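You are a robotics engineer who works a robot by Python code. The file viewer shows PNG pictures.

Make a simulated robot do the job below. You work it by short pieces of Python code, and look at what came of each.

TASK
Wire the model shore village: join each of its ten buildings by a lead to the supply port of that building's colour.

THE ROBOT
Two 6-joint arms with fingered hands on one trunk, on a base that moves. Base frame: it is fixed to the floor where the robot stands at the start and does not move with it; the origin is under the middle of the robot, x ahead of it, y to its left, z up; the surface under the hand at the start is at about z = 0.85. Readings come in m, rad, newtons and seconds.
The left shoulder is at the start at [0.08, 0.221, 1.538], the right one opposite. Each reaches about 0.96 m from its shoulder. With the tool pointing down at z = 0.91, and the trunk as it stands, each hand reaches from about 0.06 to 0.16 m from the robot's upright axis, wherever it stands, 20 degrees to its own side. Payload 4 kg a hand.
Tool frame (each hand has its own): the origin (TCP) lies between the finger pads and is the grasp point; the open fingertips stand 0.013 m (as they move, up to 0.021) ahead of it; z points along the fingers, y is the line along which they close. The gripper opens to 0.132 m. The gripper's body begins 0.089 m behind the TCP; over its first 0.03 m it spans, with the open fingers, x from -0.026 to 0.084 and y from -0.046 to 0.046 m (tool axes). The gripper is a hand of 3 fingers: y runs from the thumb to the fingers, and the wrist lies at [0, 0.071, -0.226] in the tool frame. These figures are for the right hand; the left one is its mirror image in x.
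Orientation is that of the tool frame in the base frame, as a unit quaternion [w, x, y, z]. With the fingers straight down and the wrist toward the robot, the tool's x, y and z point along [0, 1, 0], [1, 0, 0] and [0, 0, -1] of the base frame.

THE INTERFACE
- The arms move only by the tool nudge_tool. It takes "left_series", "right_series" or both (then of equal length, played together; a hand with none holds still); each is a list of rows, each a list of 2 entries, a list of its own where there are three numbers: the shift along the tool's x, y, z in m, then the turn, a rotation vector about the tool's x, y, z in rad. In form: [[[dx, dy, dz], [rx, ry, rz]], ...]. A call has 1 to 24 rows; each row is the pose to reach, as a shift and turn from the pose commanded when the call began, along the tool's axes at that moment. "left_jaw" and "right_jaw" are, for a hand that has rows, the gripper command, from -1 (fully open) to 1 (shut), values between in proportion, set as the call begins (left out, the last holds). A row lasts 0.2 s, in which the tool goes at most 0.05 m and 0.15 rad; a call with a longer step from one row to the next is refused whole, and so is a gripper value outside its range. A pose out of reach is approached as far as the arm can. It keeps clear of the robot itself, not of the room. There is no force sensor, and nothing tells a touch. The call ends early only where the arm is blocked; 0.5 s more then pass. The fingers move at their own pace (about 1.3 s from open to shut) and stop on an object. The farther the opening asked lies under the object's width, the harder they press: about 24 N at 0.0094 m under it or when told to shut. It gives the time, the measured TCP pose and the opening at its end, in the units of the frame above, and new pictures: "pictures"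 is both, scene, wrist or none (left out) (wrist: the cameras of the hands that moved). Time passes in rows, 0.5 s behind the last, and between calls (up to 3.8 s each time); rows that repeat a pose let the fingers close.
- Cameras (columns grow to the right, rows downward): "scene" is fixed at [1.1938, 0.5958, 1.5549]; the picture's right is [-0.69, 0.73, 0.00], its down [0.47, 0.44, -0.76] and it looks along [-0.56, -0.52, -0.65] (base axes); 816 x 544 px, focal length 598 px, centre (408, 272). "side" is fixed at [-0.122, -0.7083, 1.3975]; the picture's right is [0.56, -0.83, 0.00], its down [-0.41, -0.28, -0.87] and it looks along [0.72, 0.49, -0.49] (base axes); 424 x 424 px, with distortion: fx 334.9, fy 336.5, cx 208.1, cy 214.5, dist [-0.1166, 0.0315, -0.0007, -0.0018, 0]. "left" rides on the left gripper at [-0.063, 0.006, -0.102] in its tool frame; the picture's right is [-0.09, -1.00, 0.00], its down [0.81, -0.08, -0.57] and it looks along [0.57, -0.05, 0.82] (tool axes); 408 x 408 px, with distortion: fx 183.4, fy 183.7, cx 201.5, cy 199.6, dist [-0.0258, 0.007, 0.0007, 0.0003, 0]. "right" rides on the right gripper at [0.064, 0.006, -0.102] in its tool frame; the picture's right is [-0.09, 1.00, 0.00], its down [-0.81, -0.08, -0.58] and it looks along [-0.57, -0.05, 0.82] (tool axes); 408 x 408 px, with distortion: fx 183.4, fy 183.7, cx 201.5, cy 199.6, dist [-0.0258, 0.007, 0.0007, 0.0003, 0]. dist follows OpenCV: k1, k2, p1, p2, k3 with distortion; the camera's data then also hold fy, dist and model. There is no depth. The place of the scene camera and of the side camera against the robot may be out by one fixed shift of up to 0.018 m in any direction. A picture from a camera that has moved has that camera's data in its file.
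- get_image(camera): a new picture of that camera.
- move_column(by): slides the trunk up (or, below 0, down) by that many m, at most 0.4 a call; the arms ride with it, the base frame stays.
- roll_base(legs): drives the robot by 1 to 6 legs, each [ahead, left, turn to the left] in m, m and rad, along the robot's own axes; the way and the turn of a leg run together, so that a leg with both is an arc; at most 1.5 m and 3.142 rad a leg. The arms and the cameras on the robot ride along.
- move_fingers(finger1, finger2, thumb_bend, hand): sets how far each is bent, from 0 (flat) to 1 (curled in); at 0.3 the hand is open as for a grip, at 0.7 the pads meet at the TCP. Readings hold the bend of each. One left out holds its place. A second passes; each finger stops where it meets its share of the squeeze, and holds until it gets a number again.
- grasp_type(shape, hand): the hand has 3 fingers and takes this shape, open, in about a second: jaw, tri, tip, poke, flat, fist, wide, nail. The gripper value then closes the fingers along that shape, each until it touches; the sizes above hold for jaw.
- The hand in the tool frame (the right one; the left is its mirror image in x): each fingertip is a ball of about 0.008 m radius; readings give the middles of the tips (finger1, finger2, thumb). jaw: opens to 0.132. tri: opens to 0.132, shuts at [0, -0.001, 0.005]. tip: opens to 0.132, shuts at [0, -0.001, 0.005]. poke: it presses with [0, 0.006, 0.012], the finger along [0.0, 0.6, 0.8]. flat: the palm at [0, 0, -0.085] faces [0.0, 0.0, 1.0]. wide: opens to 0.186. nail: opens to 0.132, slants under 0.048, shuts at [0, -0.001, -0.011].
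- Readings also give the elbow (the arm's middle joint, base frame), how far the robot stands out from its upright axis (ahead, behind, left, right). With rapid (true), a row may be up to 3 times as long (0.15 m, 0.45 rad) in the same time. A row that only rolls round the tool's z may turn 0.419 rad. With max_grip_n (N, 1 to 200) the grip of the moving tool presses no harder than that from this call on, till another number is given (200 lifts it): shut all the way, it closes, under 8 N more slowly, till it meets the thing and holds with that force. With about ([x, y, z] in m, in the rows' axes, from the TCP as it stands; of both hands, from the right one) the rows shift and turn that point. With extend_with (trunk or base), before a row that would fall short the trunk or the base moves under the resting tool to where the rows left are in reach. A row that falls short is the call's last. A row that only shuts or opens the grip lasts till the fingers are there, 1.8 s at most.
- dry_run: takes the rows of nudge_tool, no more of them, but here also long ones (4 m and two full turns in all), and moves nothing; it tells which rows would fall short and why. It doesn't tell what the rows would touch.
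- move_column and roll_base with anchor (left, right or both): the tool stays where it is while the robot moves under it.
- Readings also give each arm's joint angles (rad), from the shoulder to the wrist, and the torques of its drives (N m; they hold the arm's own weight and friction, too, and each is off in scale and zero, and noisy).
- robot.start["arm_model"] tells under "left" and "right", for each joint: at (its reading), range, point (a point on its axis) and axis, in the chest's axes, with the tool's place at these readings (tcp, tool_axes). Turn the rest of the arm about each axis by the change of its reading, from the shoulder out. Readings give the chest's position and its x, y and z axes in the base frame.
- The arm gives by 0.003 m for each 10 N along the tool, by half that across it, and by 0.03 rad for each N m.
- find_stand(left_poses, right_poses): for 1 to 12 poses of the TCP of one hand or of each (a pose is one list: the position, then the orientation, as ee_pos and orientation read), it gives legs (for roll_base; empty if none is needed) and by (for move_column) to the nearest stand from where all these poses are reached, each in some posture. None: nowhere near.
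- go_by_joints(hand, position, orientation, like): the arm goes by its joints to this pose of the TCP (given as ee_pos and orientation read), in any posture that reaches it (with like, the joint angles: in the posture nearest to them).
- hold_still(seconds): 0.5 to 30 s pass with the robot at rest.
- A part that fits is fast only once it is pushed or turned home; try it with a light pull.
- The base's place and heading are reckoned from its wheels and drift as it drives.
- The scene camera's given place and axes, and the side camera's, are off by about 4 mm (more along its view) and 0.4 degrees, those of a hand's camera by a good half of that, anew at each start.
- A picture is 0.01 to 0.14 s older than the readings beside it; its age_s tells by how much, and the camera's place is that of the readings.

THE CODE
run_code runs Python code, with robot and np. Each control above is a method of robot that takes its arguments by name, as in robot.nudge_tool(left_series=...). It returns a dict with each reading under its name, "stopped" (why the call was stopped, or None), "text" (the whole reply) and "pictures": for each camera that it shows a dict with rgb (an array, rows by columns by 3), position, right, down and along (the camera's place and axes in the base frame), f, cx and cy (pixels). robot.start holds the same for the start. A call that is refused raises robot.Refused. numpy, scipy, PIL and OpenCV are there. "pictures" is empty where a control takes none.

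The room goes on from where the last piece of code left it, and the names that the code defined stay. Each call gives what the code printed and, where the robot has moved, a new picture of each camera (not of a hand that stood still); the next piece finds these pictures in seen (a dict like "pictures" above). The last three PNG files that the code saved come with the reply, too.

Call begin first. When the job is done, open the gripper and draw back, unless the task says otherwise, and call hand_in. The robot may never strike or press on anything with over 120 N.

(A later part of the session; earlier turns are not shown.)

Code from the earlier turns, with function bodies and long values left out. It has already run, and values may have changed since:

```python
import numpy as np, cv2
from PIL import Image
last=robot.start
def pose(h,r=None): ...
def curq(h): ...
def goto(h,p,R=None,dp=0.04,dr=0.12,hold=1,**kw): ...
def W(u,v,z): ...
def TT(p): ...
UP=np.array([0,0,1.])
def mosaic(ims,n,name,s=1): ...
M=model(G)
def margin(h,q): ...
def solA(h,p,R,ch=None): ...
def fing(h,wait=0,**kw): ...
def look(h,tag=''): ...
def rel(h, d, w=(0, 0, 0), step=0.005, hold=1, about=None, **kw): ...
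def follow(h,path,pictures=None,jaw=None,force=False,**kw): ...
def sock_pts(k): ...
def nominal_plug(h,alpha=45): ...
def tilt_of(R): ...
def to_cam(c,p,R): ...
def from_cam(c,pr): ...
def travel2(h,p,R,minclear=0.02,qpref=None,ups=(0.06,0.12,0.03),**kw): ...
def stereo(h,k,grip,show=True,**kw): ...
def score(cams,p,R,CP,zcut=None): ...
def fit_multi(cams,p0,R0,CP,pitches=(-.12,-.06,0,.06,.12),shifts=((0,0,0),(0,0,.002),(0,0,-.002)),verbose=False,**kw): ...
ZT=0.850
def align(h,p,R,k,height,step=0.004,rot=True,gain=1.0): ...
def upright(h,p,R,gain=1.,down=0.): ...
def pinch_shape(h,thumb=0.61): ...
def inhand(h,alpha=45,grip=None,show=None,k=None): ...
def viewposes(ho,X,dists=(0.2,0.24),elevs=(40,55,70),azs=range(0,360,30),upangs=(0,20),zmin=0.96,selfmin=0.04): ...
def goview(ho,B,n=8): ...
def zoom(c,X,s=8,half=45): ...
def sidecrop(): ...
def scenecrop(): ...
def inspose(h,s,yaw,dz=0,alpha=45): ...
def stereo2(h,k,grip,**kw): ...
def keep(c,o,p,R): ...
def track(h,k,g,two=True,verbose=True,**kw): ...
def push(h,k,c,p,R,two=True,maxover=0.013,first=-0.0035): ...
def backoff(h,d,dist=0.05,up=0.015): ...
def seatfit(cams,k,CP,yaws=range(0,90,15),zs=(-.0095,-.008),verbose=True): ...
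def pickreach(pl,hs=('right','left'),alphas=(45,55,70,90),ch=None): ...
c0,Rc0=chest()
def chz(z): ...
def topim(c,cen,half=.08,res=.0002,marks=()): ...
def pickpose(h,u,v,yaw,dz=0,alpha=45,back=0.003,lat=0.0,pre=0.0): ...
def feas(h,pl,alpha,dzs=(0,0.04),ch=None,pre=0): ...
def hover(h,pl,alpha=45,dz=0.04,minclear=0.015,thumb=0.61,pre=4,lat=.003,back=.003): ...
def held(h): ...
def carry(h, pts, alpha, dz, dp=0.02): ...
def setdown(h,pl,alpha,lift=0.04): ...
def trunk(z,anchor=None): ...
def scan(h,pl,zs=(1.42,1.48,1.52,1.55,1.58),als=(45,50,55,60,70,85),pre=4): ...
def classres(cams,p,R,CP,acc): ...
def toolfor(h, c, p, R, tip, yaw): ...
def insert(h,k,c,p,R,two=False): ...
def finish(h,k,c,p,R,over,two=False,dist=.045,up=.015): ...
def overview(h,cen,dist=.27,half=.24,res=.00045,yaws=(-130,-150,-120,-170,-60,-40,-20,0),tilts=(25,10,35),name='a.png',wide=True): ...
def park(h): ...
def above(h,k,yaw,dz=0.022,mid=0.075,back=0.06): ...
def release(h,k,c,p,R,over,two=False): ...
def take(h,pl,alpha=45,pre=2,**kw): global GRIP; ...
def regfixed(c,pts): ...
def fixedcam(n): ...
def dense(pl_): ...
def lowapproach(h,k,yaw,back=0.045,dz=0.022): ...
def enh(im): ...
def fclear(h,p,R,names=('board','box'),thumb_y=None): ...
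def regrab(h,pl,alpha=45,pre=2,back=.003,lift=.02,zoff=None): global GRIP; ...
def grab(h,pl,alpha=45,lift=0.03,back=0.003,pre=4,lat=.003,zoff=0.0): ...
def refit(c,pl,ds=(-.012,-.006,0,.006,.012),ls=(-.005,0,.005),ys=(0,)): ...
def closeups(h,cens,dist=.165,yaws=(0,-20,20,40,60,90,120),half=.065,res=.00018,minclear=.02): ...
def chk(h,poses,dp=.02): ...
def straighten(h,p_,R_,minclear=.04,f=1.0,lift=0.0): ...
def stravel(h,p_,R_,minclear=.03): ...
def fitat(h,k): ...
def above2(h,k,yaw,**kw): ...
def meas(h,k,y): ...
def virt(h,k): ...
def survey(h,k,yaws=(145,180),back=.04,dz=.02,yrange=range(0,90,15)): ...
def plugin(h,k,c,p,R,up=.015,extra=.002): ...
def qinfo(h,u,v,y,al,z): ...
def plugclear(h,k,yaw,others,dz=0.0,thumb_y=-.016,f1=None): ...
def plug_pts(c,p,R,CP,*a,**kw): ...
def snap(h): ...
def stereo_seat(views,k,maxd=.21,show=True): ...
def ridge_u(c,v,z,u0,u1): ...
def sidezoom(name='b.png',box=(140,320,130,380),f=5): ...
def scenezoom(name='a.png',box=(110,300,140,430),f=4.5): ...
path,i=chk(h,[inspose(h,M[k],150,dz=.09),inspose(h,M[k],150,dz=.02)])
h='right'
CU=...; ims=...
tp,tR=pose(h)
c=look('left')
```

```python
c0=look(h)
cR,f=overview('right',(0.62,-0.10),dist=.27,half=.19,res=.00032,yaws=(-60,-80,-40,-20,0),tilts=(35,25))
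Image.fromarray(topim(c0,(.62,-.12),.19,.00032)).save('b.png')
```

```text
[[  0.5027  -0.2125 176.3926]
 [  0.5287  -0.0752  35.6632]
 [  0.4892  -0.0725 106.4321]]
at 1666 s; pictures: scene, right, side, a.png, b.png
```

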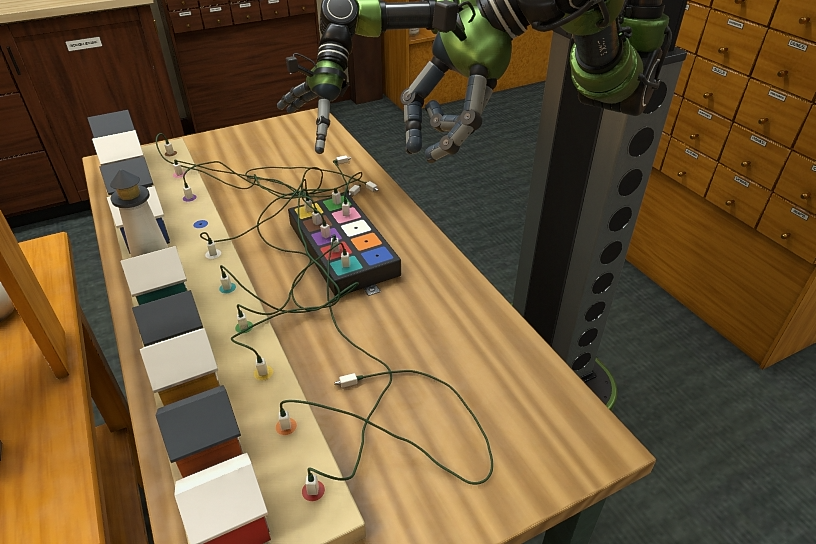

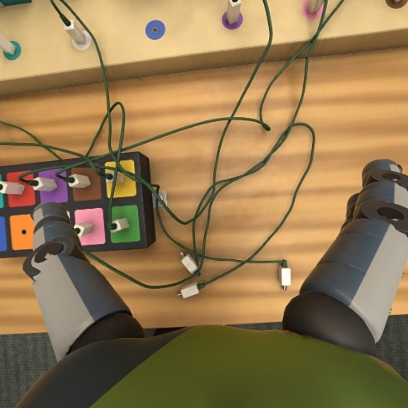

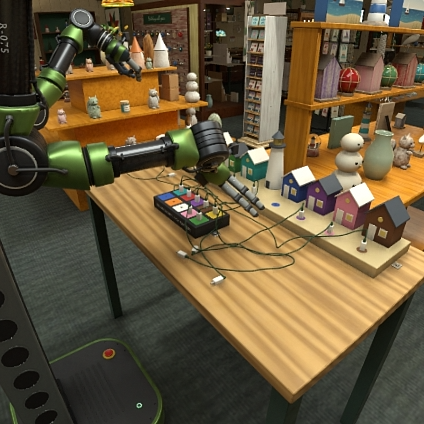

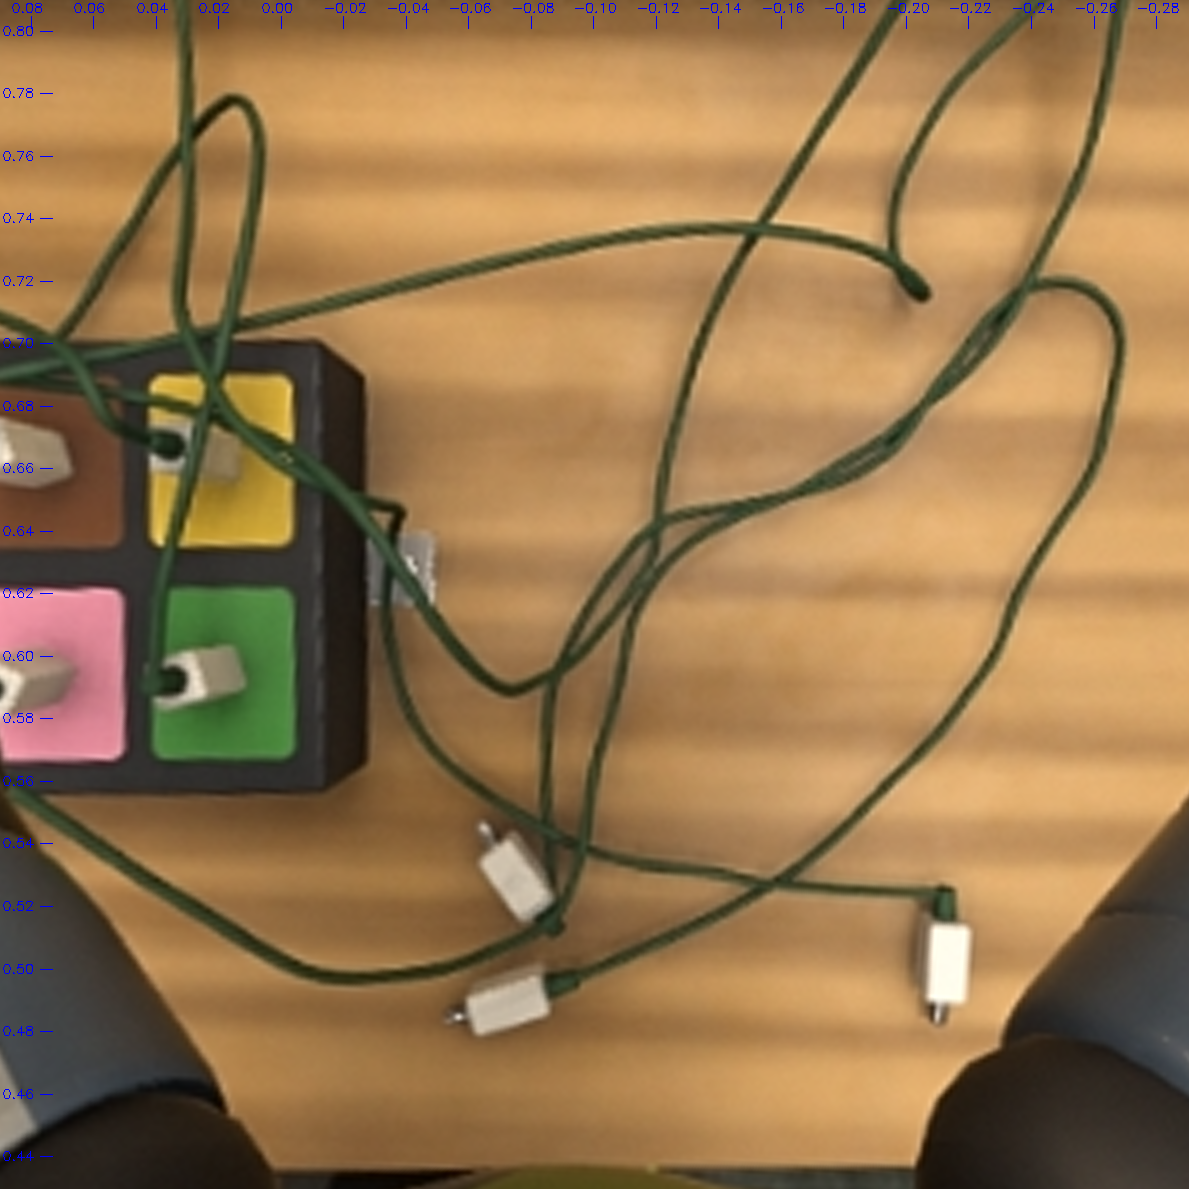

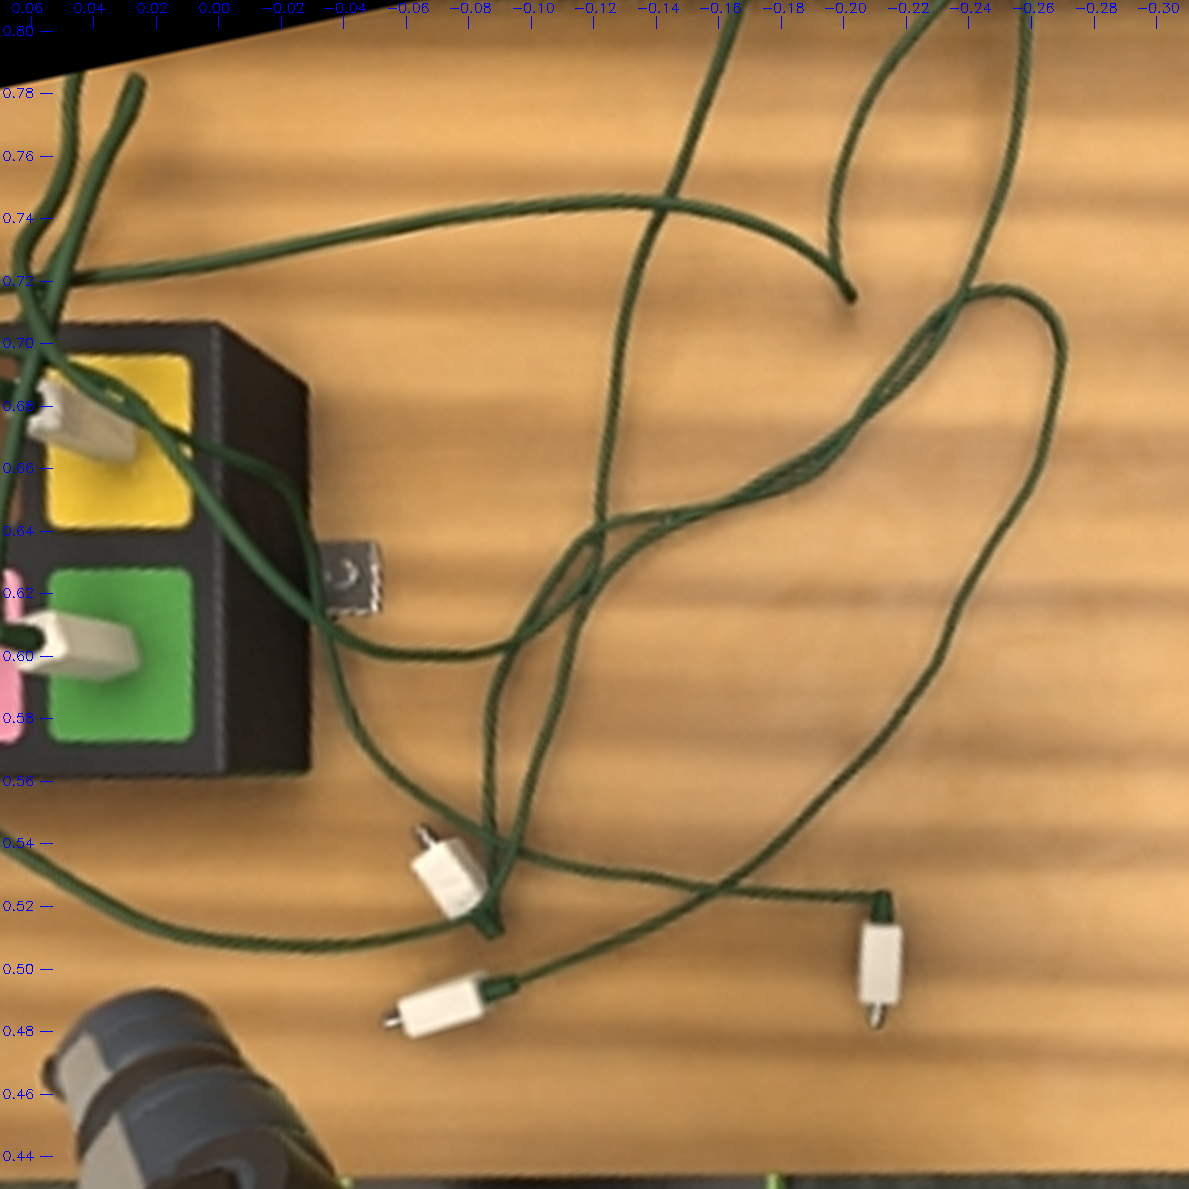

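```python
plA=np.array([0.5027,-0.2125,176.4-360])
scan(h,plA,zs=(1.54,1.56,1.58),als=(60,70,75,80,85,90),pre=0)
for pre in(5,10,15): print(pre);scan(h,plA,zs=(1.58,),als=(60,70,75,80,85,90),pre=pre)
for tgt in [(.51,-.225,-135),(.51,-.225,-125),(.51,-.225,-115),(.52,-.235,-120),(.53,-.24,-120),(.52,-.235,-105)]:
    print(tgt,[round(float(feas(h,tgt,45,ch=chz(z),pre=2)),2) for z in (1.45,1.48,1.5,1.52,1.54,1.56,1.58)],round(float(feas(h,tgt,80,ch=chz(1.58))),2))
print(last['chest position'],curq(h))
```

```text
Traceback (most recent call last):
  File "code223", line 2, in <module>
    scan(h,plA,zs=(1.54,1.56,1.58),als=(60,70,75,80,85,90),pre=0)
    ~~~~^^^^^^^^^^^^^^^^^^^^^^^^^^^^^^^^^^^^^^^^^^^^^^^^^^^^^^^^^
  File "code66", line 4, in scan
    for z in zs: print(z,[round(float(feas(h,pl,a,ch=chz(z),pre=pre)),2) for a in als])
                                                     ~~~^^^
  File "code60", line 3, in chz
    def chz(z): return (np.array([c0[0],c0[1],z]),Rc0)
                                  ~~^^^
KeyError: 0
at 1666 s; pictures: none, as the robot has not moved
```

```python
cPrev=c0;c0=np.array(last['chest position']);print(c0,Rc0)
scan(h,plA,zs=(1.54,1.56,1.58),als=(60,70,75,80,85,90),pre=0)
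for pre in(5,10,15): print(pre);scan(h,plA,zs=(1.58,),als=(60,70,75,80,85,90),pre=pre)
for tgt in [(.51,-.225,-135),(.51,-.225,-125),(.51,-.225,-115),(.52,-.235,-120),(.53,-.24,-120),(.52,-.235,-105)]:
    print(tgt,[round(float(feas(h,tgt,45,ch=chz(z),pre=2)),2) for z in (1.45,1.48,1.5,1.52,1.54,1.56,1.58)],round(float(feas(h,tgt,80,ch=chz(1.58))),2))
print(last['chest position'],curq(h))
```

```text
[0.1771 0.0431 1.5795] [[ 0.9454  0.3259  0.0012]
 [-0.3259  0.9454 -0.0003]
 [-0.0012 -0.0001  1.    ]]
1.54 [-0.11, -0.05, -0.01, 0.04, 0.1, 0.16]
1.56 [-0.06, -0.0, 0.04, 0.09, 0.14, 0.21]
1.58 [-0.01, 0.05, 0.09, 0.14, 0.19, 0.26]
5
1.58 [0.02, 0.08, 0.13, 0.18, 0.24, 0.3]
10
1.58 [0.06, 0.12, 0.17, 0.22, 0.28, 0.34]
15
1.58 [0.09, 0.16, 0.21, 0.26, 0.33, 0.33]
(0.51, -0.225, -135) [0.13, 0.16, 0.19, 0.21, 0.24, 0.27, 0.3] 0.36
(0.51, -0.225, -125) [0.24, 0.27, 0.29, 0.31, 0.34, 0.36, 0.39] 0.35
(0.51, -0.225, -115) [0.35, 0.37, 0.39, 0.37, 0.45, 0.47, 0.49] 0.34
(0.52, -0.235, -120) [0.33, 0.36, 0.38, 0.4, 0.42, 0.45, 0.47] 0.34
(0.53, -0.24, -120) [0.35, 0.38, 0.4, 0.42, 0.44, 0.47, 0.49] 0.34
(0.52, -0.235, -105) [0.47, 0.45, 0.43, 0.4, 0.37, 0.4, 0.37] 0.3
[0.1771, 0.0431, 1.5795] [ 0.229 -0.297  0.     1.906  0.845 -1.302  1.019]
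at 1666 s; pictures: none, as the robot has not moved
```

```python
al=82
pinch_shape(h,.63)
p,R=pickpose(h,*plA,dz=.10,alpha=al,pre=6);q=solA(h,p,R);print(margin(h,q),q)
travel2(h,p,R,minclear=.07,qpref=q)
pl,n,e,im=hover(h,plA,alpha=al,thumb=.63,pre=6,lat=.0025,back=0);Image.fromarray(im).save('c.png')
```

```text
0.06769043700813526 [ 0.1216 -0.0931  0.      1.7148 -0.6888 -1.9394 -1.4373]
near fit [   0.5045   -0.2117 -182.9803] 38 0.15
at 1682 s; pictures: scene, right, side, c.png
```

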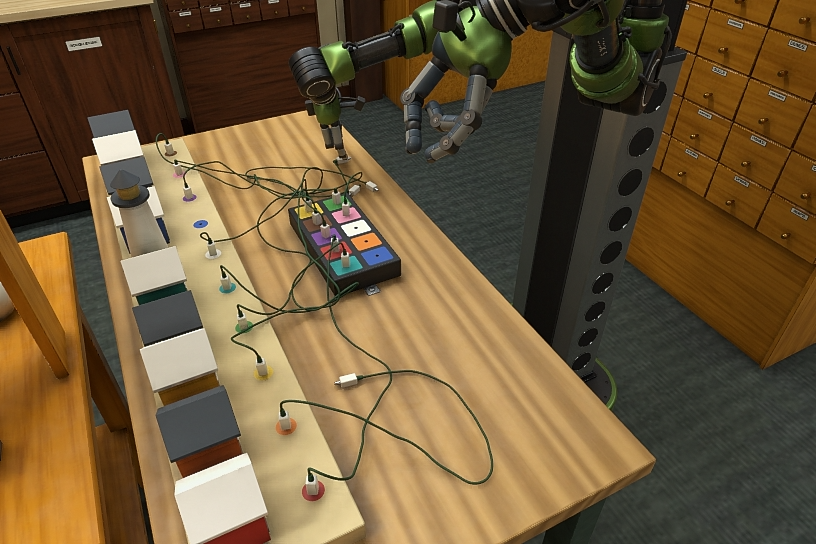

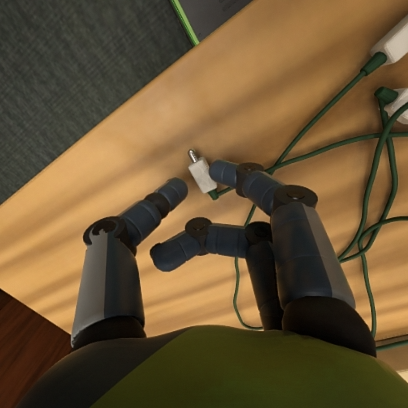

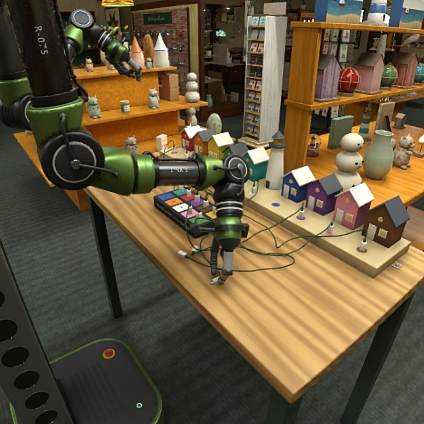

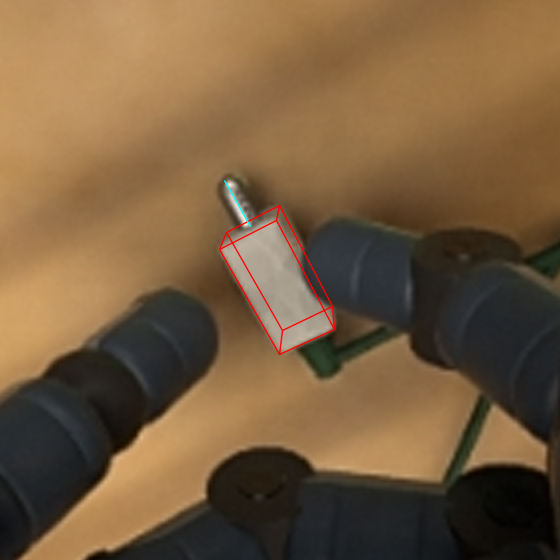

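```python
pl=grab(h,pl,alpha=al,lift=.012,back=0,pre=6,lat=.0025);assert held(h)
tgt=(.510,-.228,-126)
carry(h,[(.505,-.218,-155,.012),tgt+(.012,)],al,.012)
goto(h,*pickpose(h,*tgt,dz=.001,alpha=al,back=0),dp=.006);fing(h,finger1=.65,thumb_bend=.625);rel(h,UP*.03,step=.01)
c=look(h);pl,n,e=refit(c,tgt,ys=(-15,0,15));print(pl,n,e)
Image.fromarray(cv2.resize(c['rgb'],None,fx=2.5,fy=2.5,interpolation=cv2.INTER_CUBIC)).save('c.png')
```

```text
last move [-0.4 -1.4 -2.8] cam-tcp [-0.3  0.4  0.2]
grip [0.012, 0.01, 0.004] [0.0, -0.0111, 0.0048] 0.0092
[   0.5092   -0.2275 -134.0054] 38 0.13169039662355328
at 1694 s; pictures: scene, right, side, c.png
```

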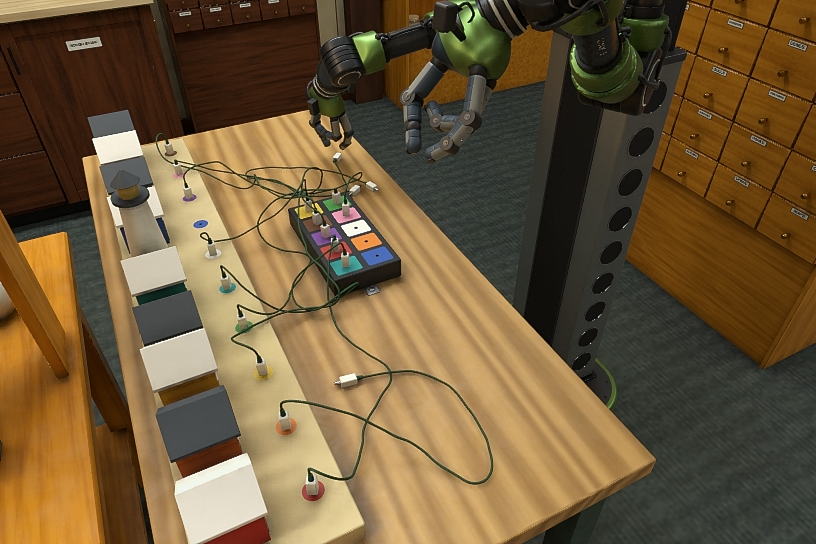

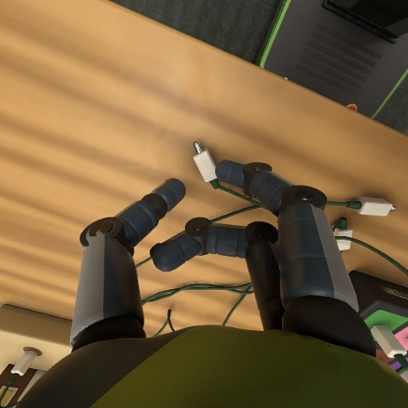

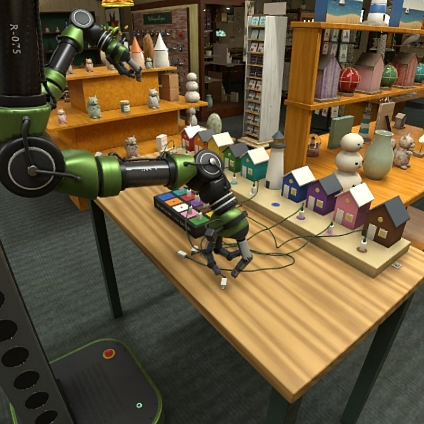

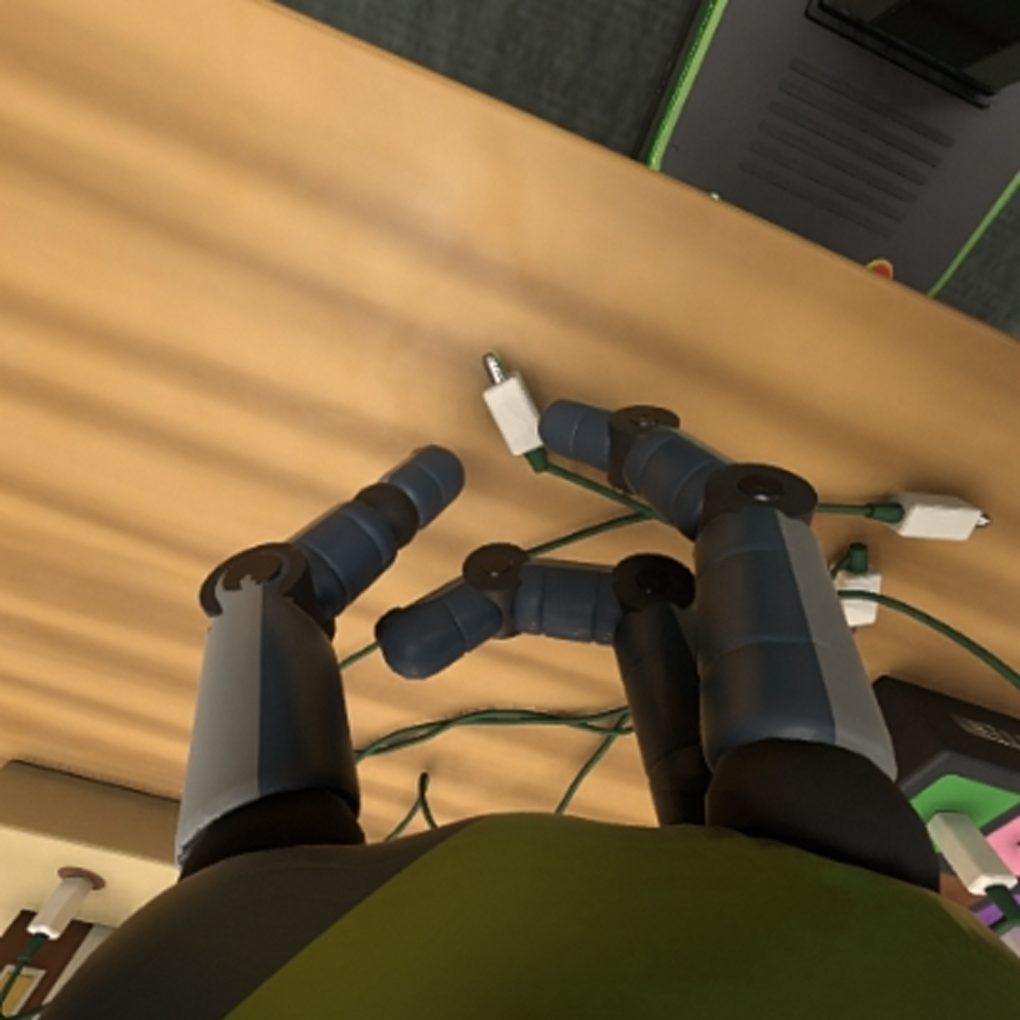

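```python
rel(h,UP*.03,step=.015)
take(h,pl,alpha=45,pre=2)
k='Pwhite'
for y in (140,150,160,170,175,180,190,200,210): print(y,plugclear(h,k,y,['Ppink','Pbrown','Ppurple','Pred']),[[ (lambda q: None if q is None else round(float(margin(h,q)),2))(solA(h,*inspose(h,M[k],y,dz=dz),chz(z))) for dz in (0,.05,.15)] for z in (1.52,1.58)])
```

```text
hover fit [   0.5094   -0.2284 -133.8739] 31 0.1
near fit [   0.5084   -0.2279 -133.7335] 38 0.09
last move [ 1.1 -0.6 -2.7] cam-tcp [-0.2 -0.1 -0.4]
grip [0.0113, 0.0113, 0.0053] [0.0, -0.0111, 0.0044] 0.0099
inhand [-0.0022 -0.0015 -0.0004 -0.0976 -0.0242 -0.0188] score 0.79 [98] tilt [-39.531  -41.4514]
140 {'Ppink': 21.3, 'Pbrown': 58.8, 'Ppurple': 28.3, 'Pred': 26.2} [[-0.06, -0.19, -0.44], [0.13, -0.03, -0.3]]
150 {'Ppink': 18.9, 'Pbrown': 60.7, 'Ppurple': 31.8, 'Pred': 29.2} [[-0.01, -0.14, -0.37], [0.17, 0.02, -0.23]]
160 {'Ppink': 16.9, 'Pbrown': 57.8, 'Ppurple': 35.6, 'Pred': 33.4} [[0.06, -0.06, -0.29], [0.23, 0.09, -0.15]]
170 {'Ppink': 13.7, 'Pbrown': 54.9, 'Ppurple': 39.6, 'Pred': 38.4} [[0.16, 0.04, -0.18], [0.31, 0.18, -0.05]]
175 {'Ppink': 11.1, 'Pbrown': 53.5, 'Ppurple': 41.5, 'Pred': 41.2} [[0.21, 0.09, -0.13], [0.36, 0.23, 0.0]]
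180 {'Ppink': 8.6, 'Pbrown': 52.2, 'Ppurple': 43.5, 'Pred': 44.0} [[0.27, 0.15, -0.07], [0.41, 0.29, 0.07]]
190 {'Ppink': 3.8, 'Pbrown': 49.6, 'Ppurple': 44.0, 'Pred': 48.3} [[0.4, 0.29, 0.06], [0.54, 0.42, 0.2]]
200 {'Ppink': -2.0, 'Pbrown': 47.4, 'Ppurple': 41.1, 'Pred': 52.1} [[0.54, 0.43, 0.2], [0.47, 0.55, 0.34]]
210 {'Ppink': -8.1, 'Pbrown': 44.7, 'Ppurple': 38.2, 'Pred': 55.9} [[0.65, 0.58, 0.34], [0.56, 0.64, 0.49]]
at 1706 s; pictures: scene, right, side, c.png
```

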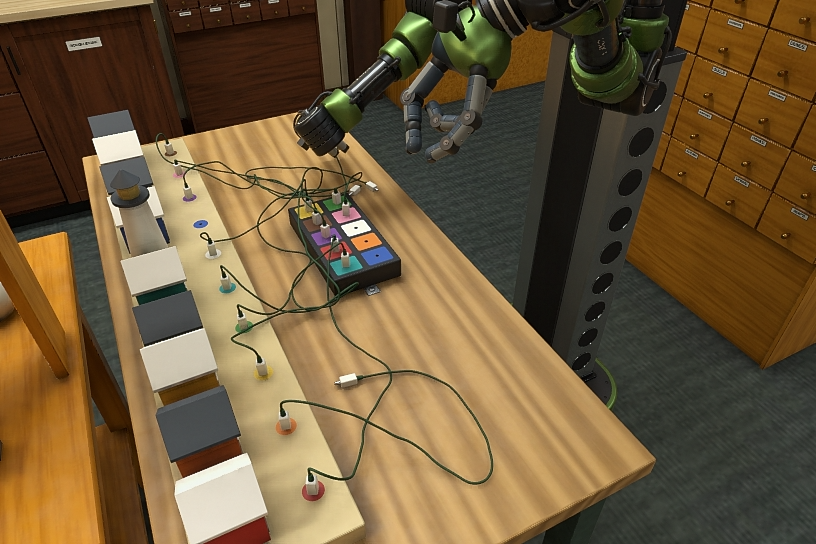

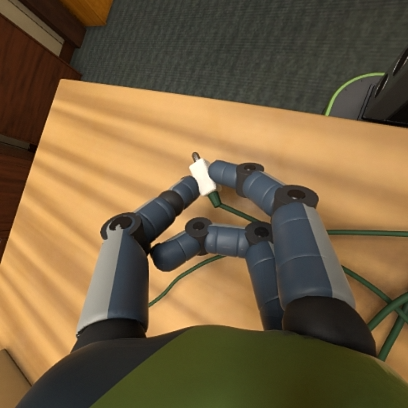

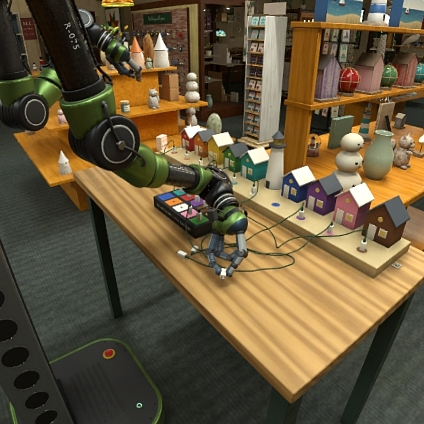

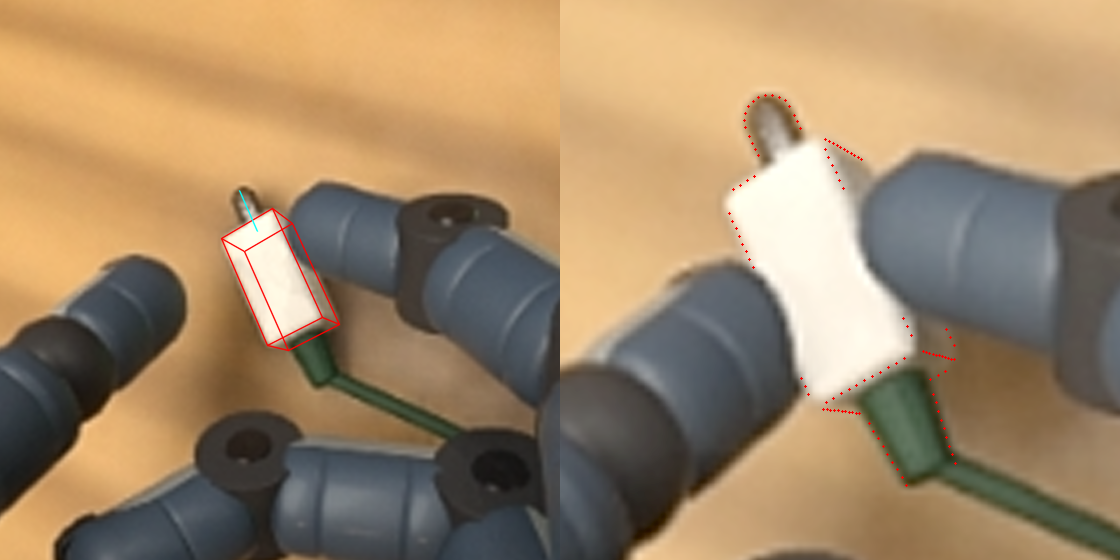

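```python
p,R=inspose(h,W(.56,-.17,ZT),215,dz=.13)
path,i=straighten(h,p,R,.03,f=1);print(i,np.array([TT(a[0]) for a in path[::3]]).round(3).tolist())
assert i['margin']>.05 and i['clear'][0]>.015
follow(h,path+[path[-1]],force=True);print(held(h))
scenezoom('a.png',box=(110,260,150,410),f=5);sidezoom()
```

```text
Traceback (most recent call last):
  File "code228", line 2, in <module>
    path,i=straighten(h,p,R,.03,f=1);print(i,np.array([TT(a[0]) for a in path[::3]]).round(3).tolist())
           ~~~~~~~~~~^^^^^^^^^^^^^^^
  File "code141", line 2, in straighten
    _,nm,pa,i=plan(h,p_,R_,minclear,qpref=solA(h,p_,R_));p0=pose(h)[0];n=len(pa)
              ~~~~^^^^^^^^^^^^^^^^^^^^^^^^^^^^^^^^^^^^^^
  File "code21", line 36, in plan
    raise RuntimeError('no path: '+str(inf))
RuntimeError: no path: [('slerp', 14, {'margin': np.float64(-0.201), 'jump': 0.171, 'err': 0.0, 'q': array([ 0.4403, -0.4679,  0.    ,  2.0291,  0.0333, -0.8729, -1.9119]), 'clear': (0.0367, 'table', 0), 'self': 0.253})]
at 1706 s; pictures: none, as the robot has not moved
```

```python
for w in [(.56,-.17,190,.13),(.6,-.15,200,.13),(.62,-.13,205,.15),(.64,-.1,205,.17),(.64,-.05,205,.17),(.63,.02,200,.17),(.62,.08,195,.14)]:
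    p,R=inspose(h,W(w[0],w[1],ZT),w[2],dz=w[3]);q=solA(h,p,R)
    try: path,i=straighten(h,p,R,.02,f=1)
    except RuntimeError as e: i=None
    print(w,None if q is None else (round(margin(h,q),2),q.round(2)),i and (i['margin'],i['clear'],i['self']))
```

```text
(0.56, -0.17, 190, 0.13) (np.float64(0.17), array([ 0.13, -0.52,  0.  ,  2.06, -0.5 , -1.04, -1.01])) (np.float64(0.167), (0.0364, 'table', 0), 0.28)
(0.6, -0.15, 200, 0.13) (np.float64(0.21), array([ 0.14, -0.42,  0.  ,  2.  , -0.39, -1.  , -1.22])) (np.float64(0.212), (0.0365, 'table', 0), 0.28)
(0.62, -0.13, 205, 0.15) (np.float64(0.28), array([ 0.1 , -0.37,  0.  ,  2.02, -0.34, -1.05, -1.3 ])) (np.float64(0.276), (0.038, 'table', 0), 0.28)
(0.64, -0.1, 205, 0.17) (np.float64(0.39), array([-0.02, -0.32,  0.  ,  2.04, -0.4 , -1.16, -1.21])) (0.332, (0.0394, 'table', 0), 0.28)
(0.64, -0.05, 205, 0.17) (np.float64(0.52), array([-0.21, -0.3 ,  0.  ,  2.03, -0.5 , -1.24, -1.03])) (0.321, (0.0394, 'table', 0), 0.279)
(0.63, 0.02, 200, 0.17) (0.56, array([-0.5 , -0.24,  0.  ,  1.98, -0.63, -1.45, -0.71])) (0.267, (0.0394, 'table', 0), 0.246)
(0.62, 0.08, 195, 0.14) (0.43, array([-0.71, -0.15,  0.  ,  1.82, -0.68, -1.57, -0.43])) (0.221, (0.0372, 'table', 0), 0.184)
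at 1706 s; pictures: scene, side
```

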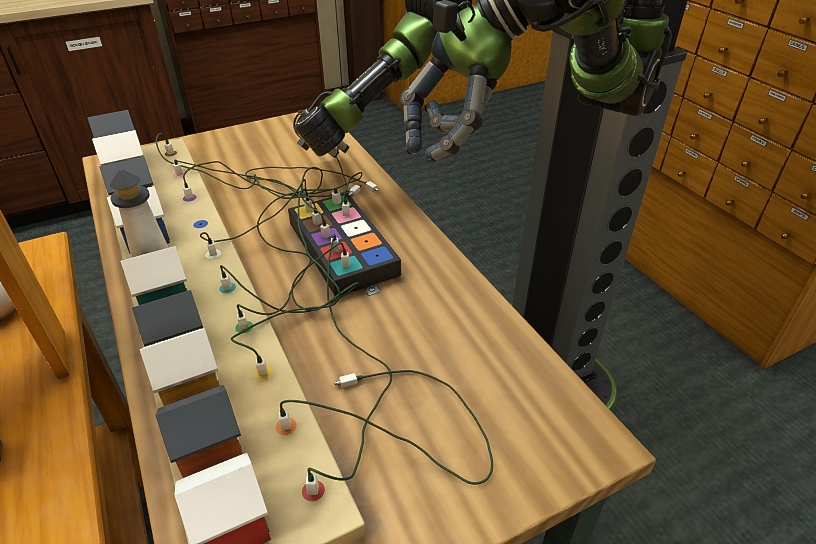

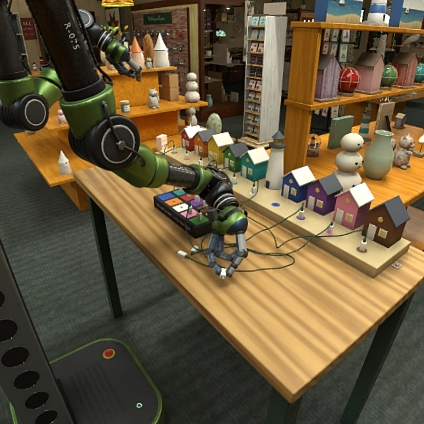

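```python
p,R=inspose(h,W(.6,-.16,ZT),198,dz=.14)
path,i=straighten(h,p,R,.02,f=1)
follow(h,path+[path[-1]],force=True);print(held(h))
scenezoom('a.png',box=(110,260,150,410),f=5);sidezoom()
```

```text
True
at 1710 s; pictures: scene, right, side, a.png, b.png
```

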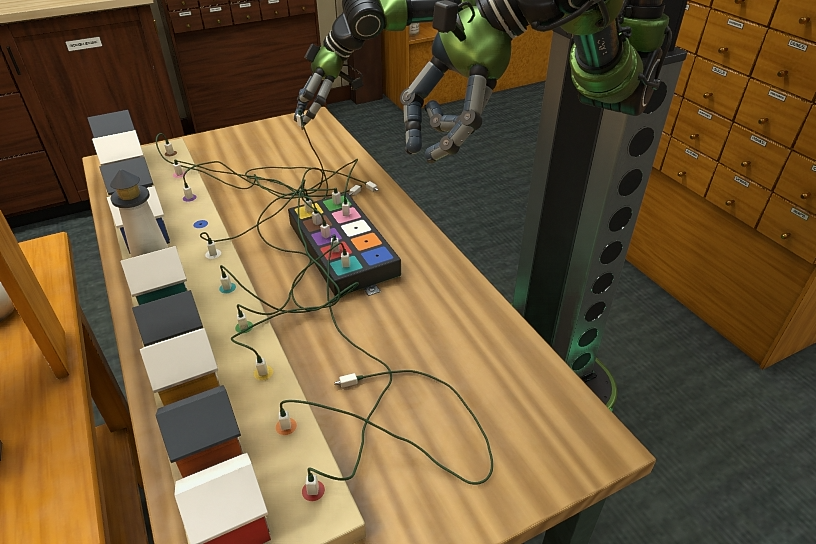

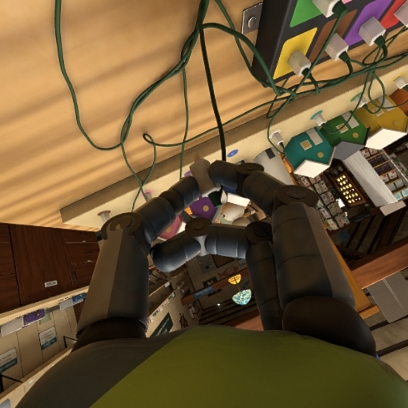

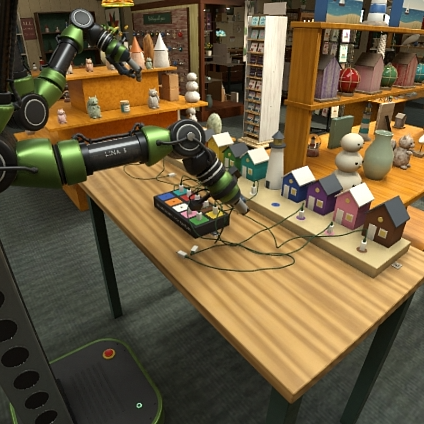

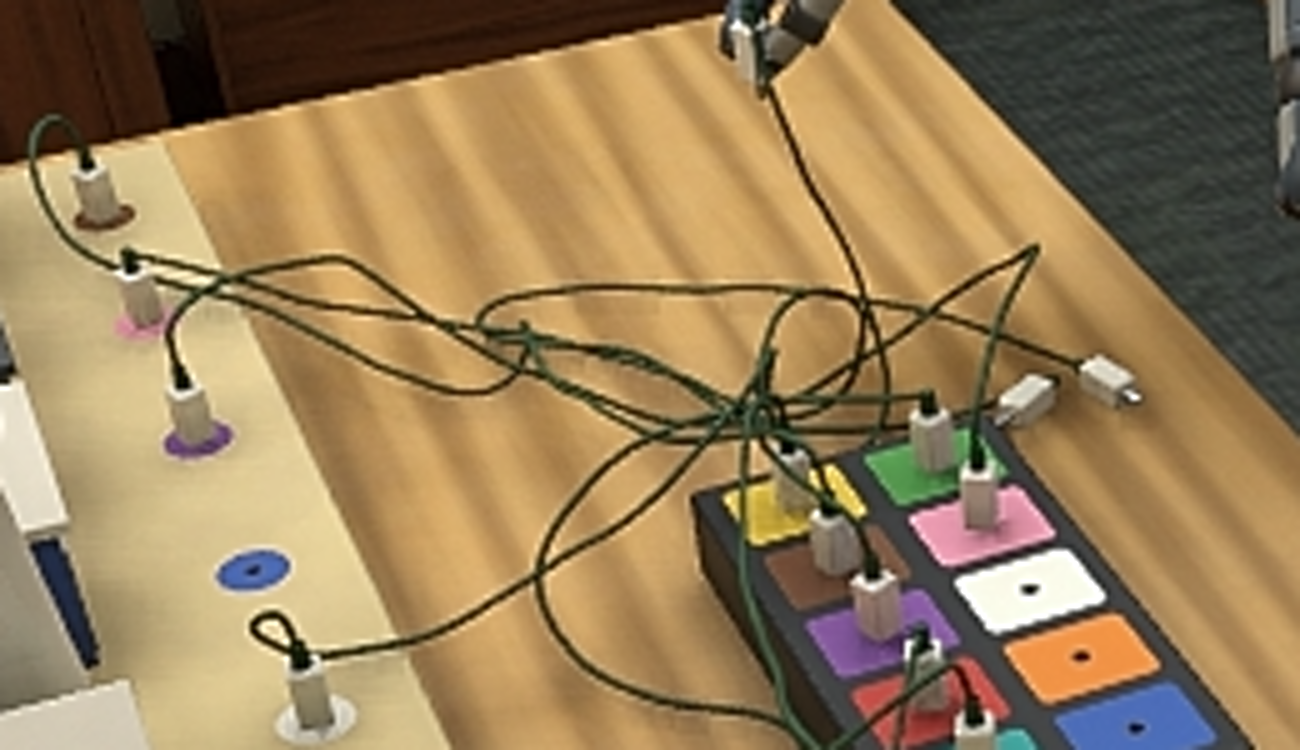

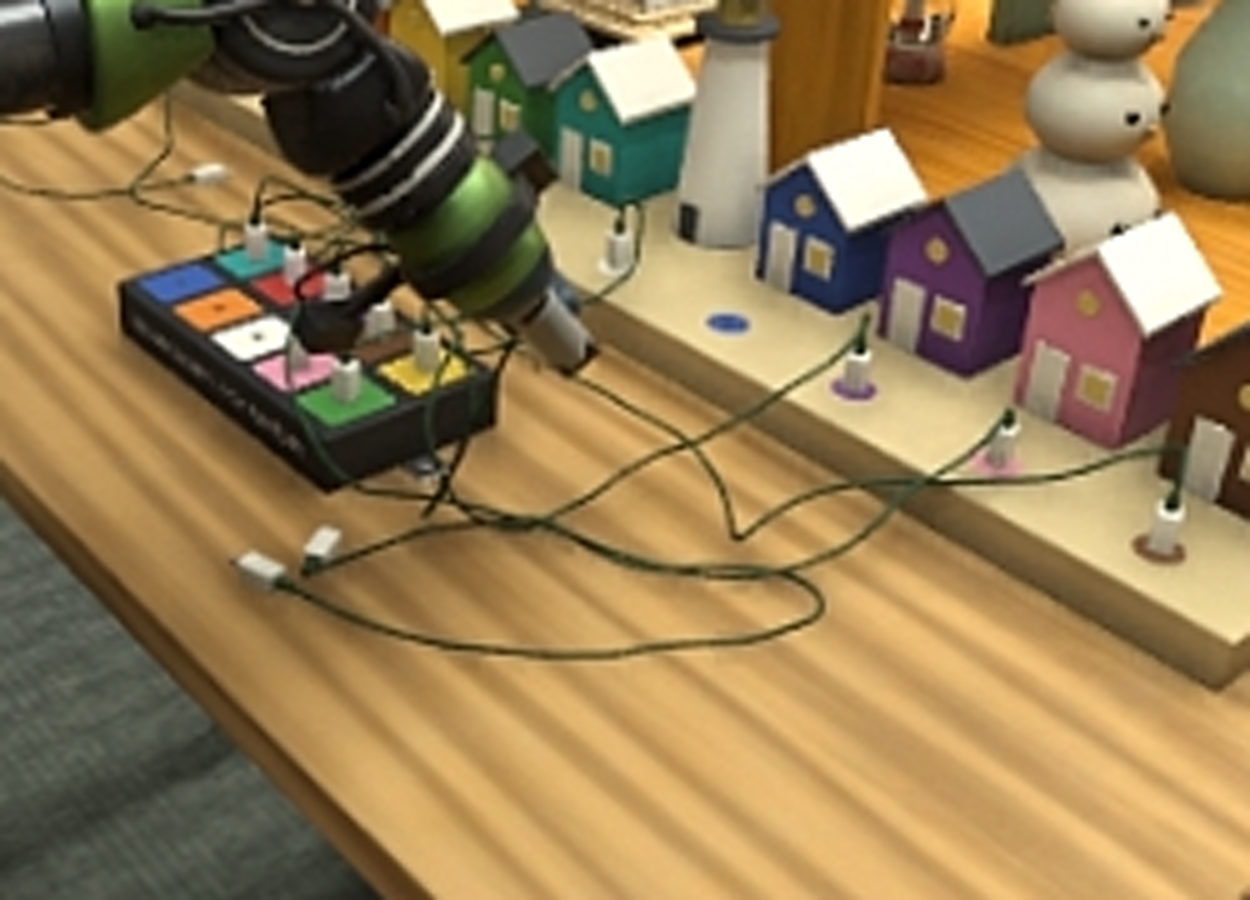

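```python
path,i=chk(h,[inspose(h,W(.62,-.06,ZT),200,dz=.2),inspose(h,W(.61,.04,ZT),195,dz=.19)]);print(i)
assert i['margin']>.05
follow(h,path+[path[-1]],force=True);print(held(h))
scenezoom('a.png',box=(110,260,150,410),f=5);sidezoom()
```

```text
{'margin': np.float64(0.269), 'jump': 0.075, 'err': 0.0, 'q': array([-0.6298, -0.232 ,  0.    ,  2.0273, -0.6753, -1.6255, -0.5787]), 'clear': (0.1497, 'box', 0), 'self': 0.21}
True
at 1713 s; pictures: scene, right, side, a.png, b.png
```

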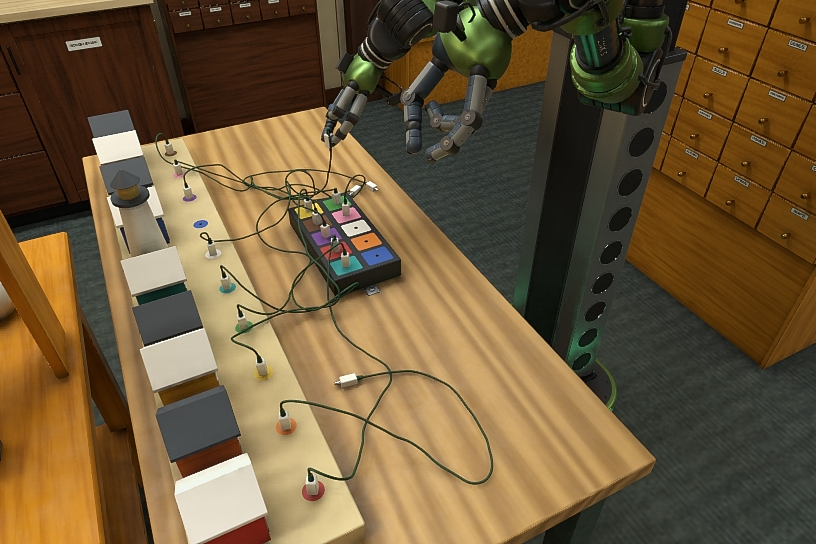

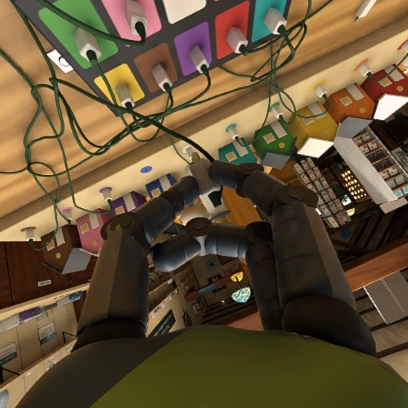

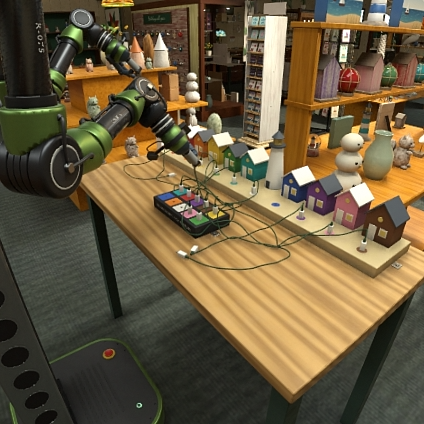

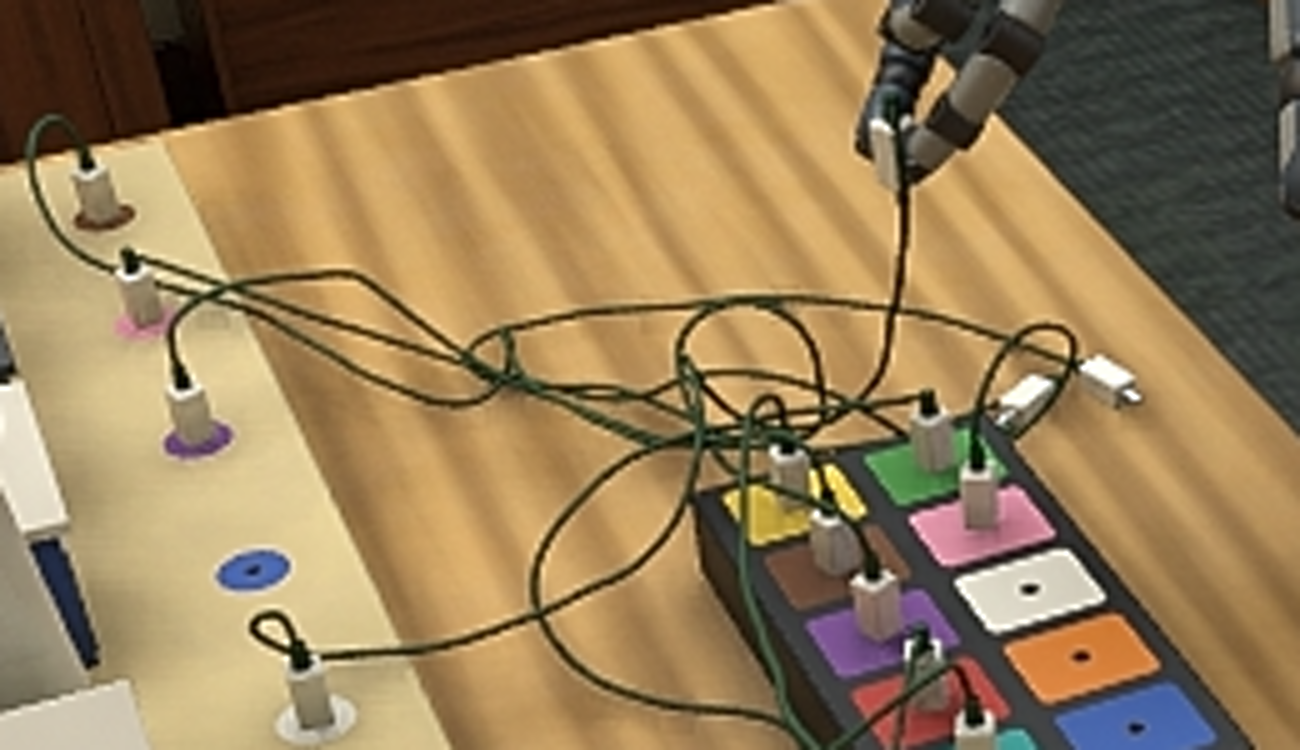

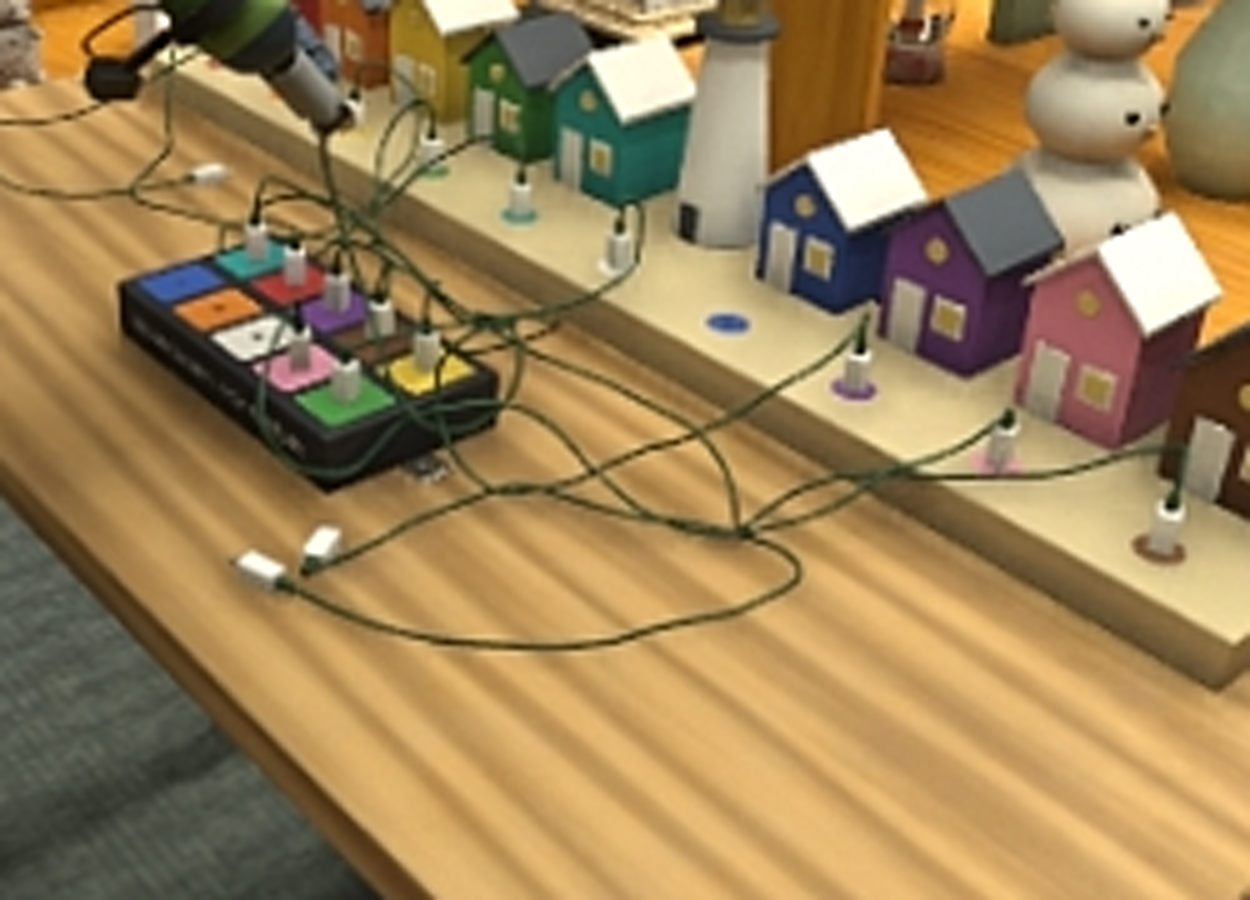

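```python
path,i=chk(h,[inspose(h,M[k]+W(-.01,0,0),190,dz=.12),inspose(h,M[k]+W(-.03,.005,0),178,dz=.06)]);print(i)
assert i['margin']>.05
follow(h,path+[path[-1]],force=True);print(held(h))
scenezoom('a.png',box=(140,270,250,420),f=7);c=look(h)
Image.fromarray(cv2.resize(c['rgb'][20:280,70:330],None,fx=4,fy=4,interpolation=cv2.INTER_CUBIC)).save('c.png')
```

```text
{'margin': 0.196, 'jump': 0.088, 'err': 0.0, 'q': array([-0.9402, -0.0908,  0.    ,  1.636 , -0.6418, -1.811 ,  0.0545]), 'clear': (0.0657, 'box', 2), 'self': 0.112}
True
at 1715 s; pictures: scene, right, side, a.png, c.png
```

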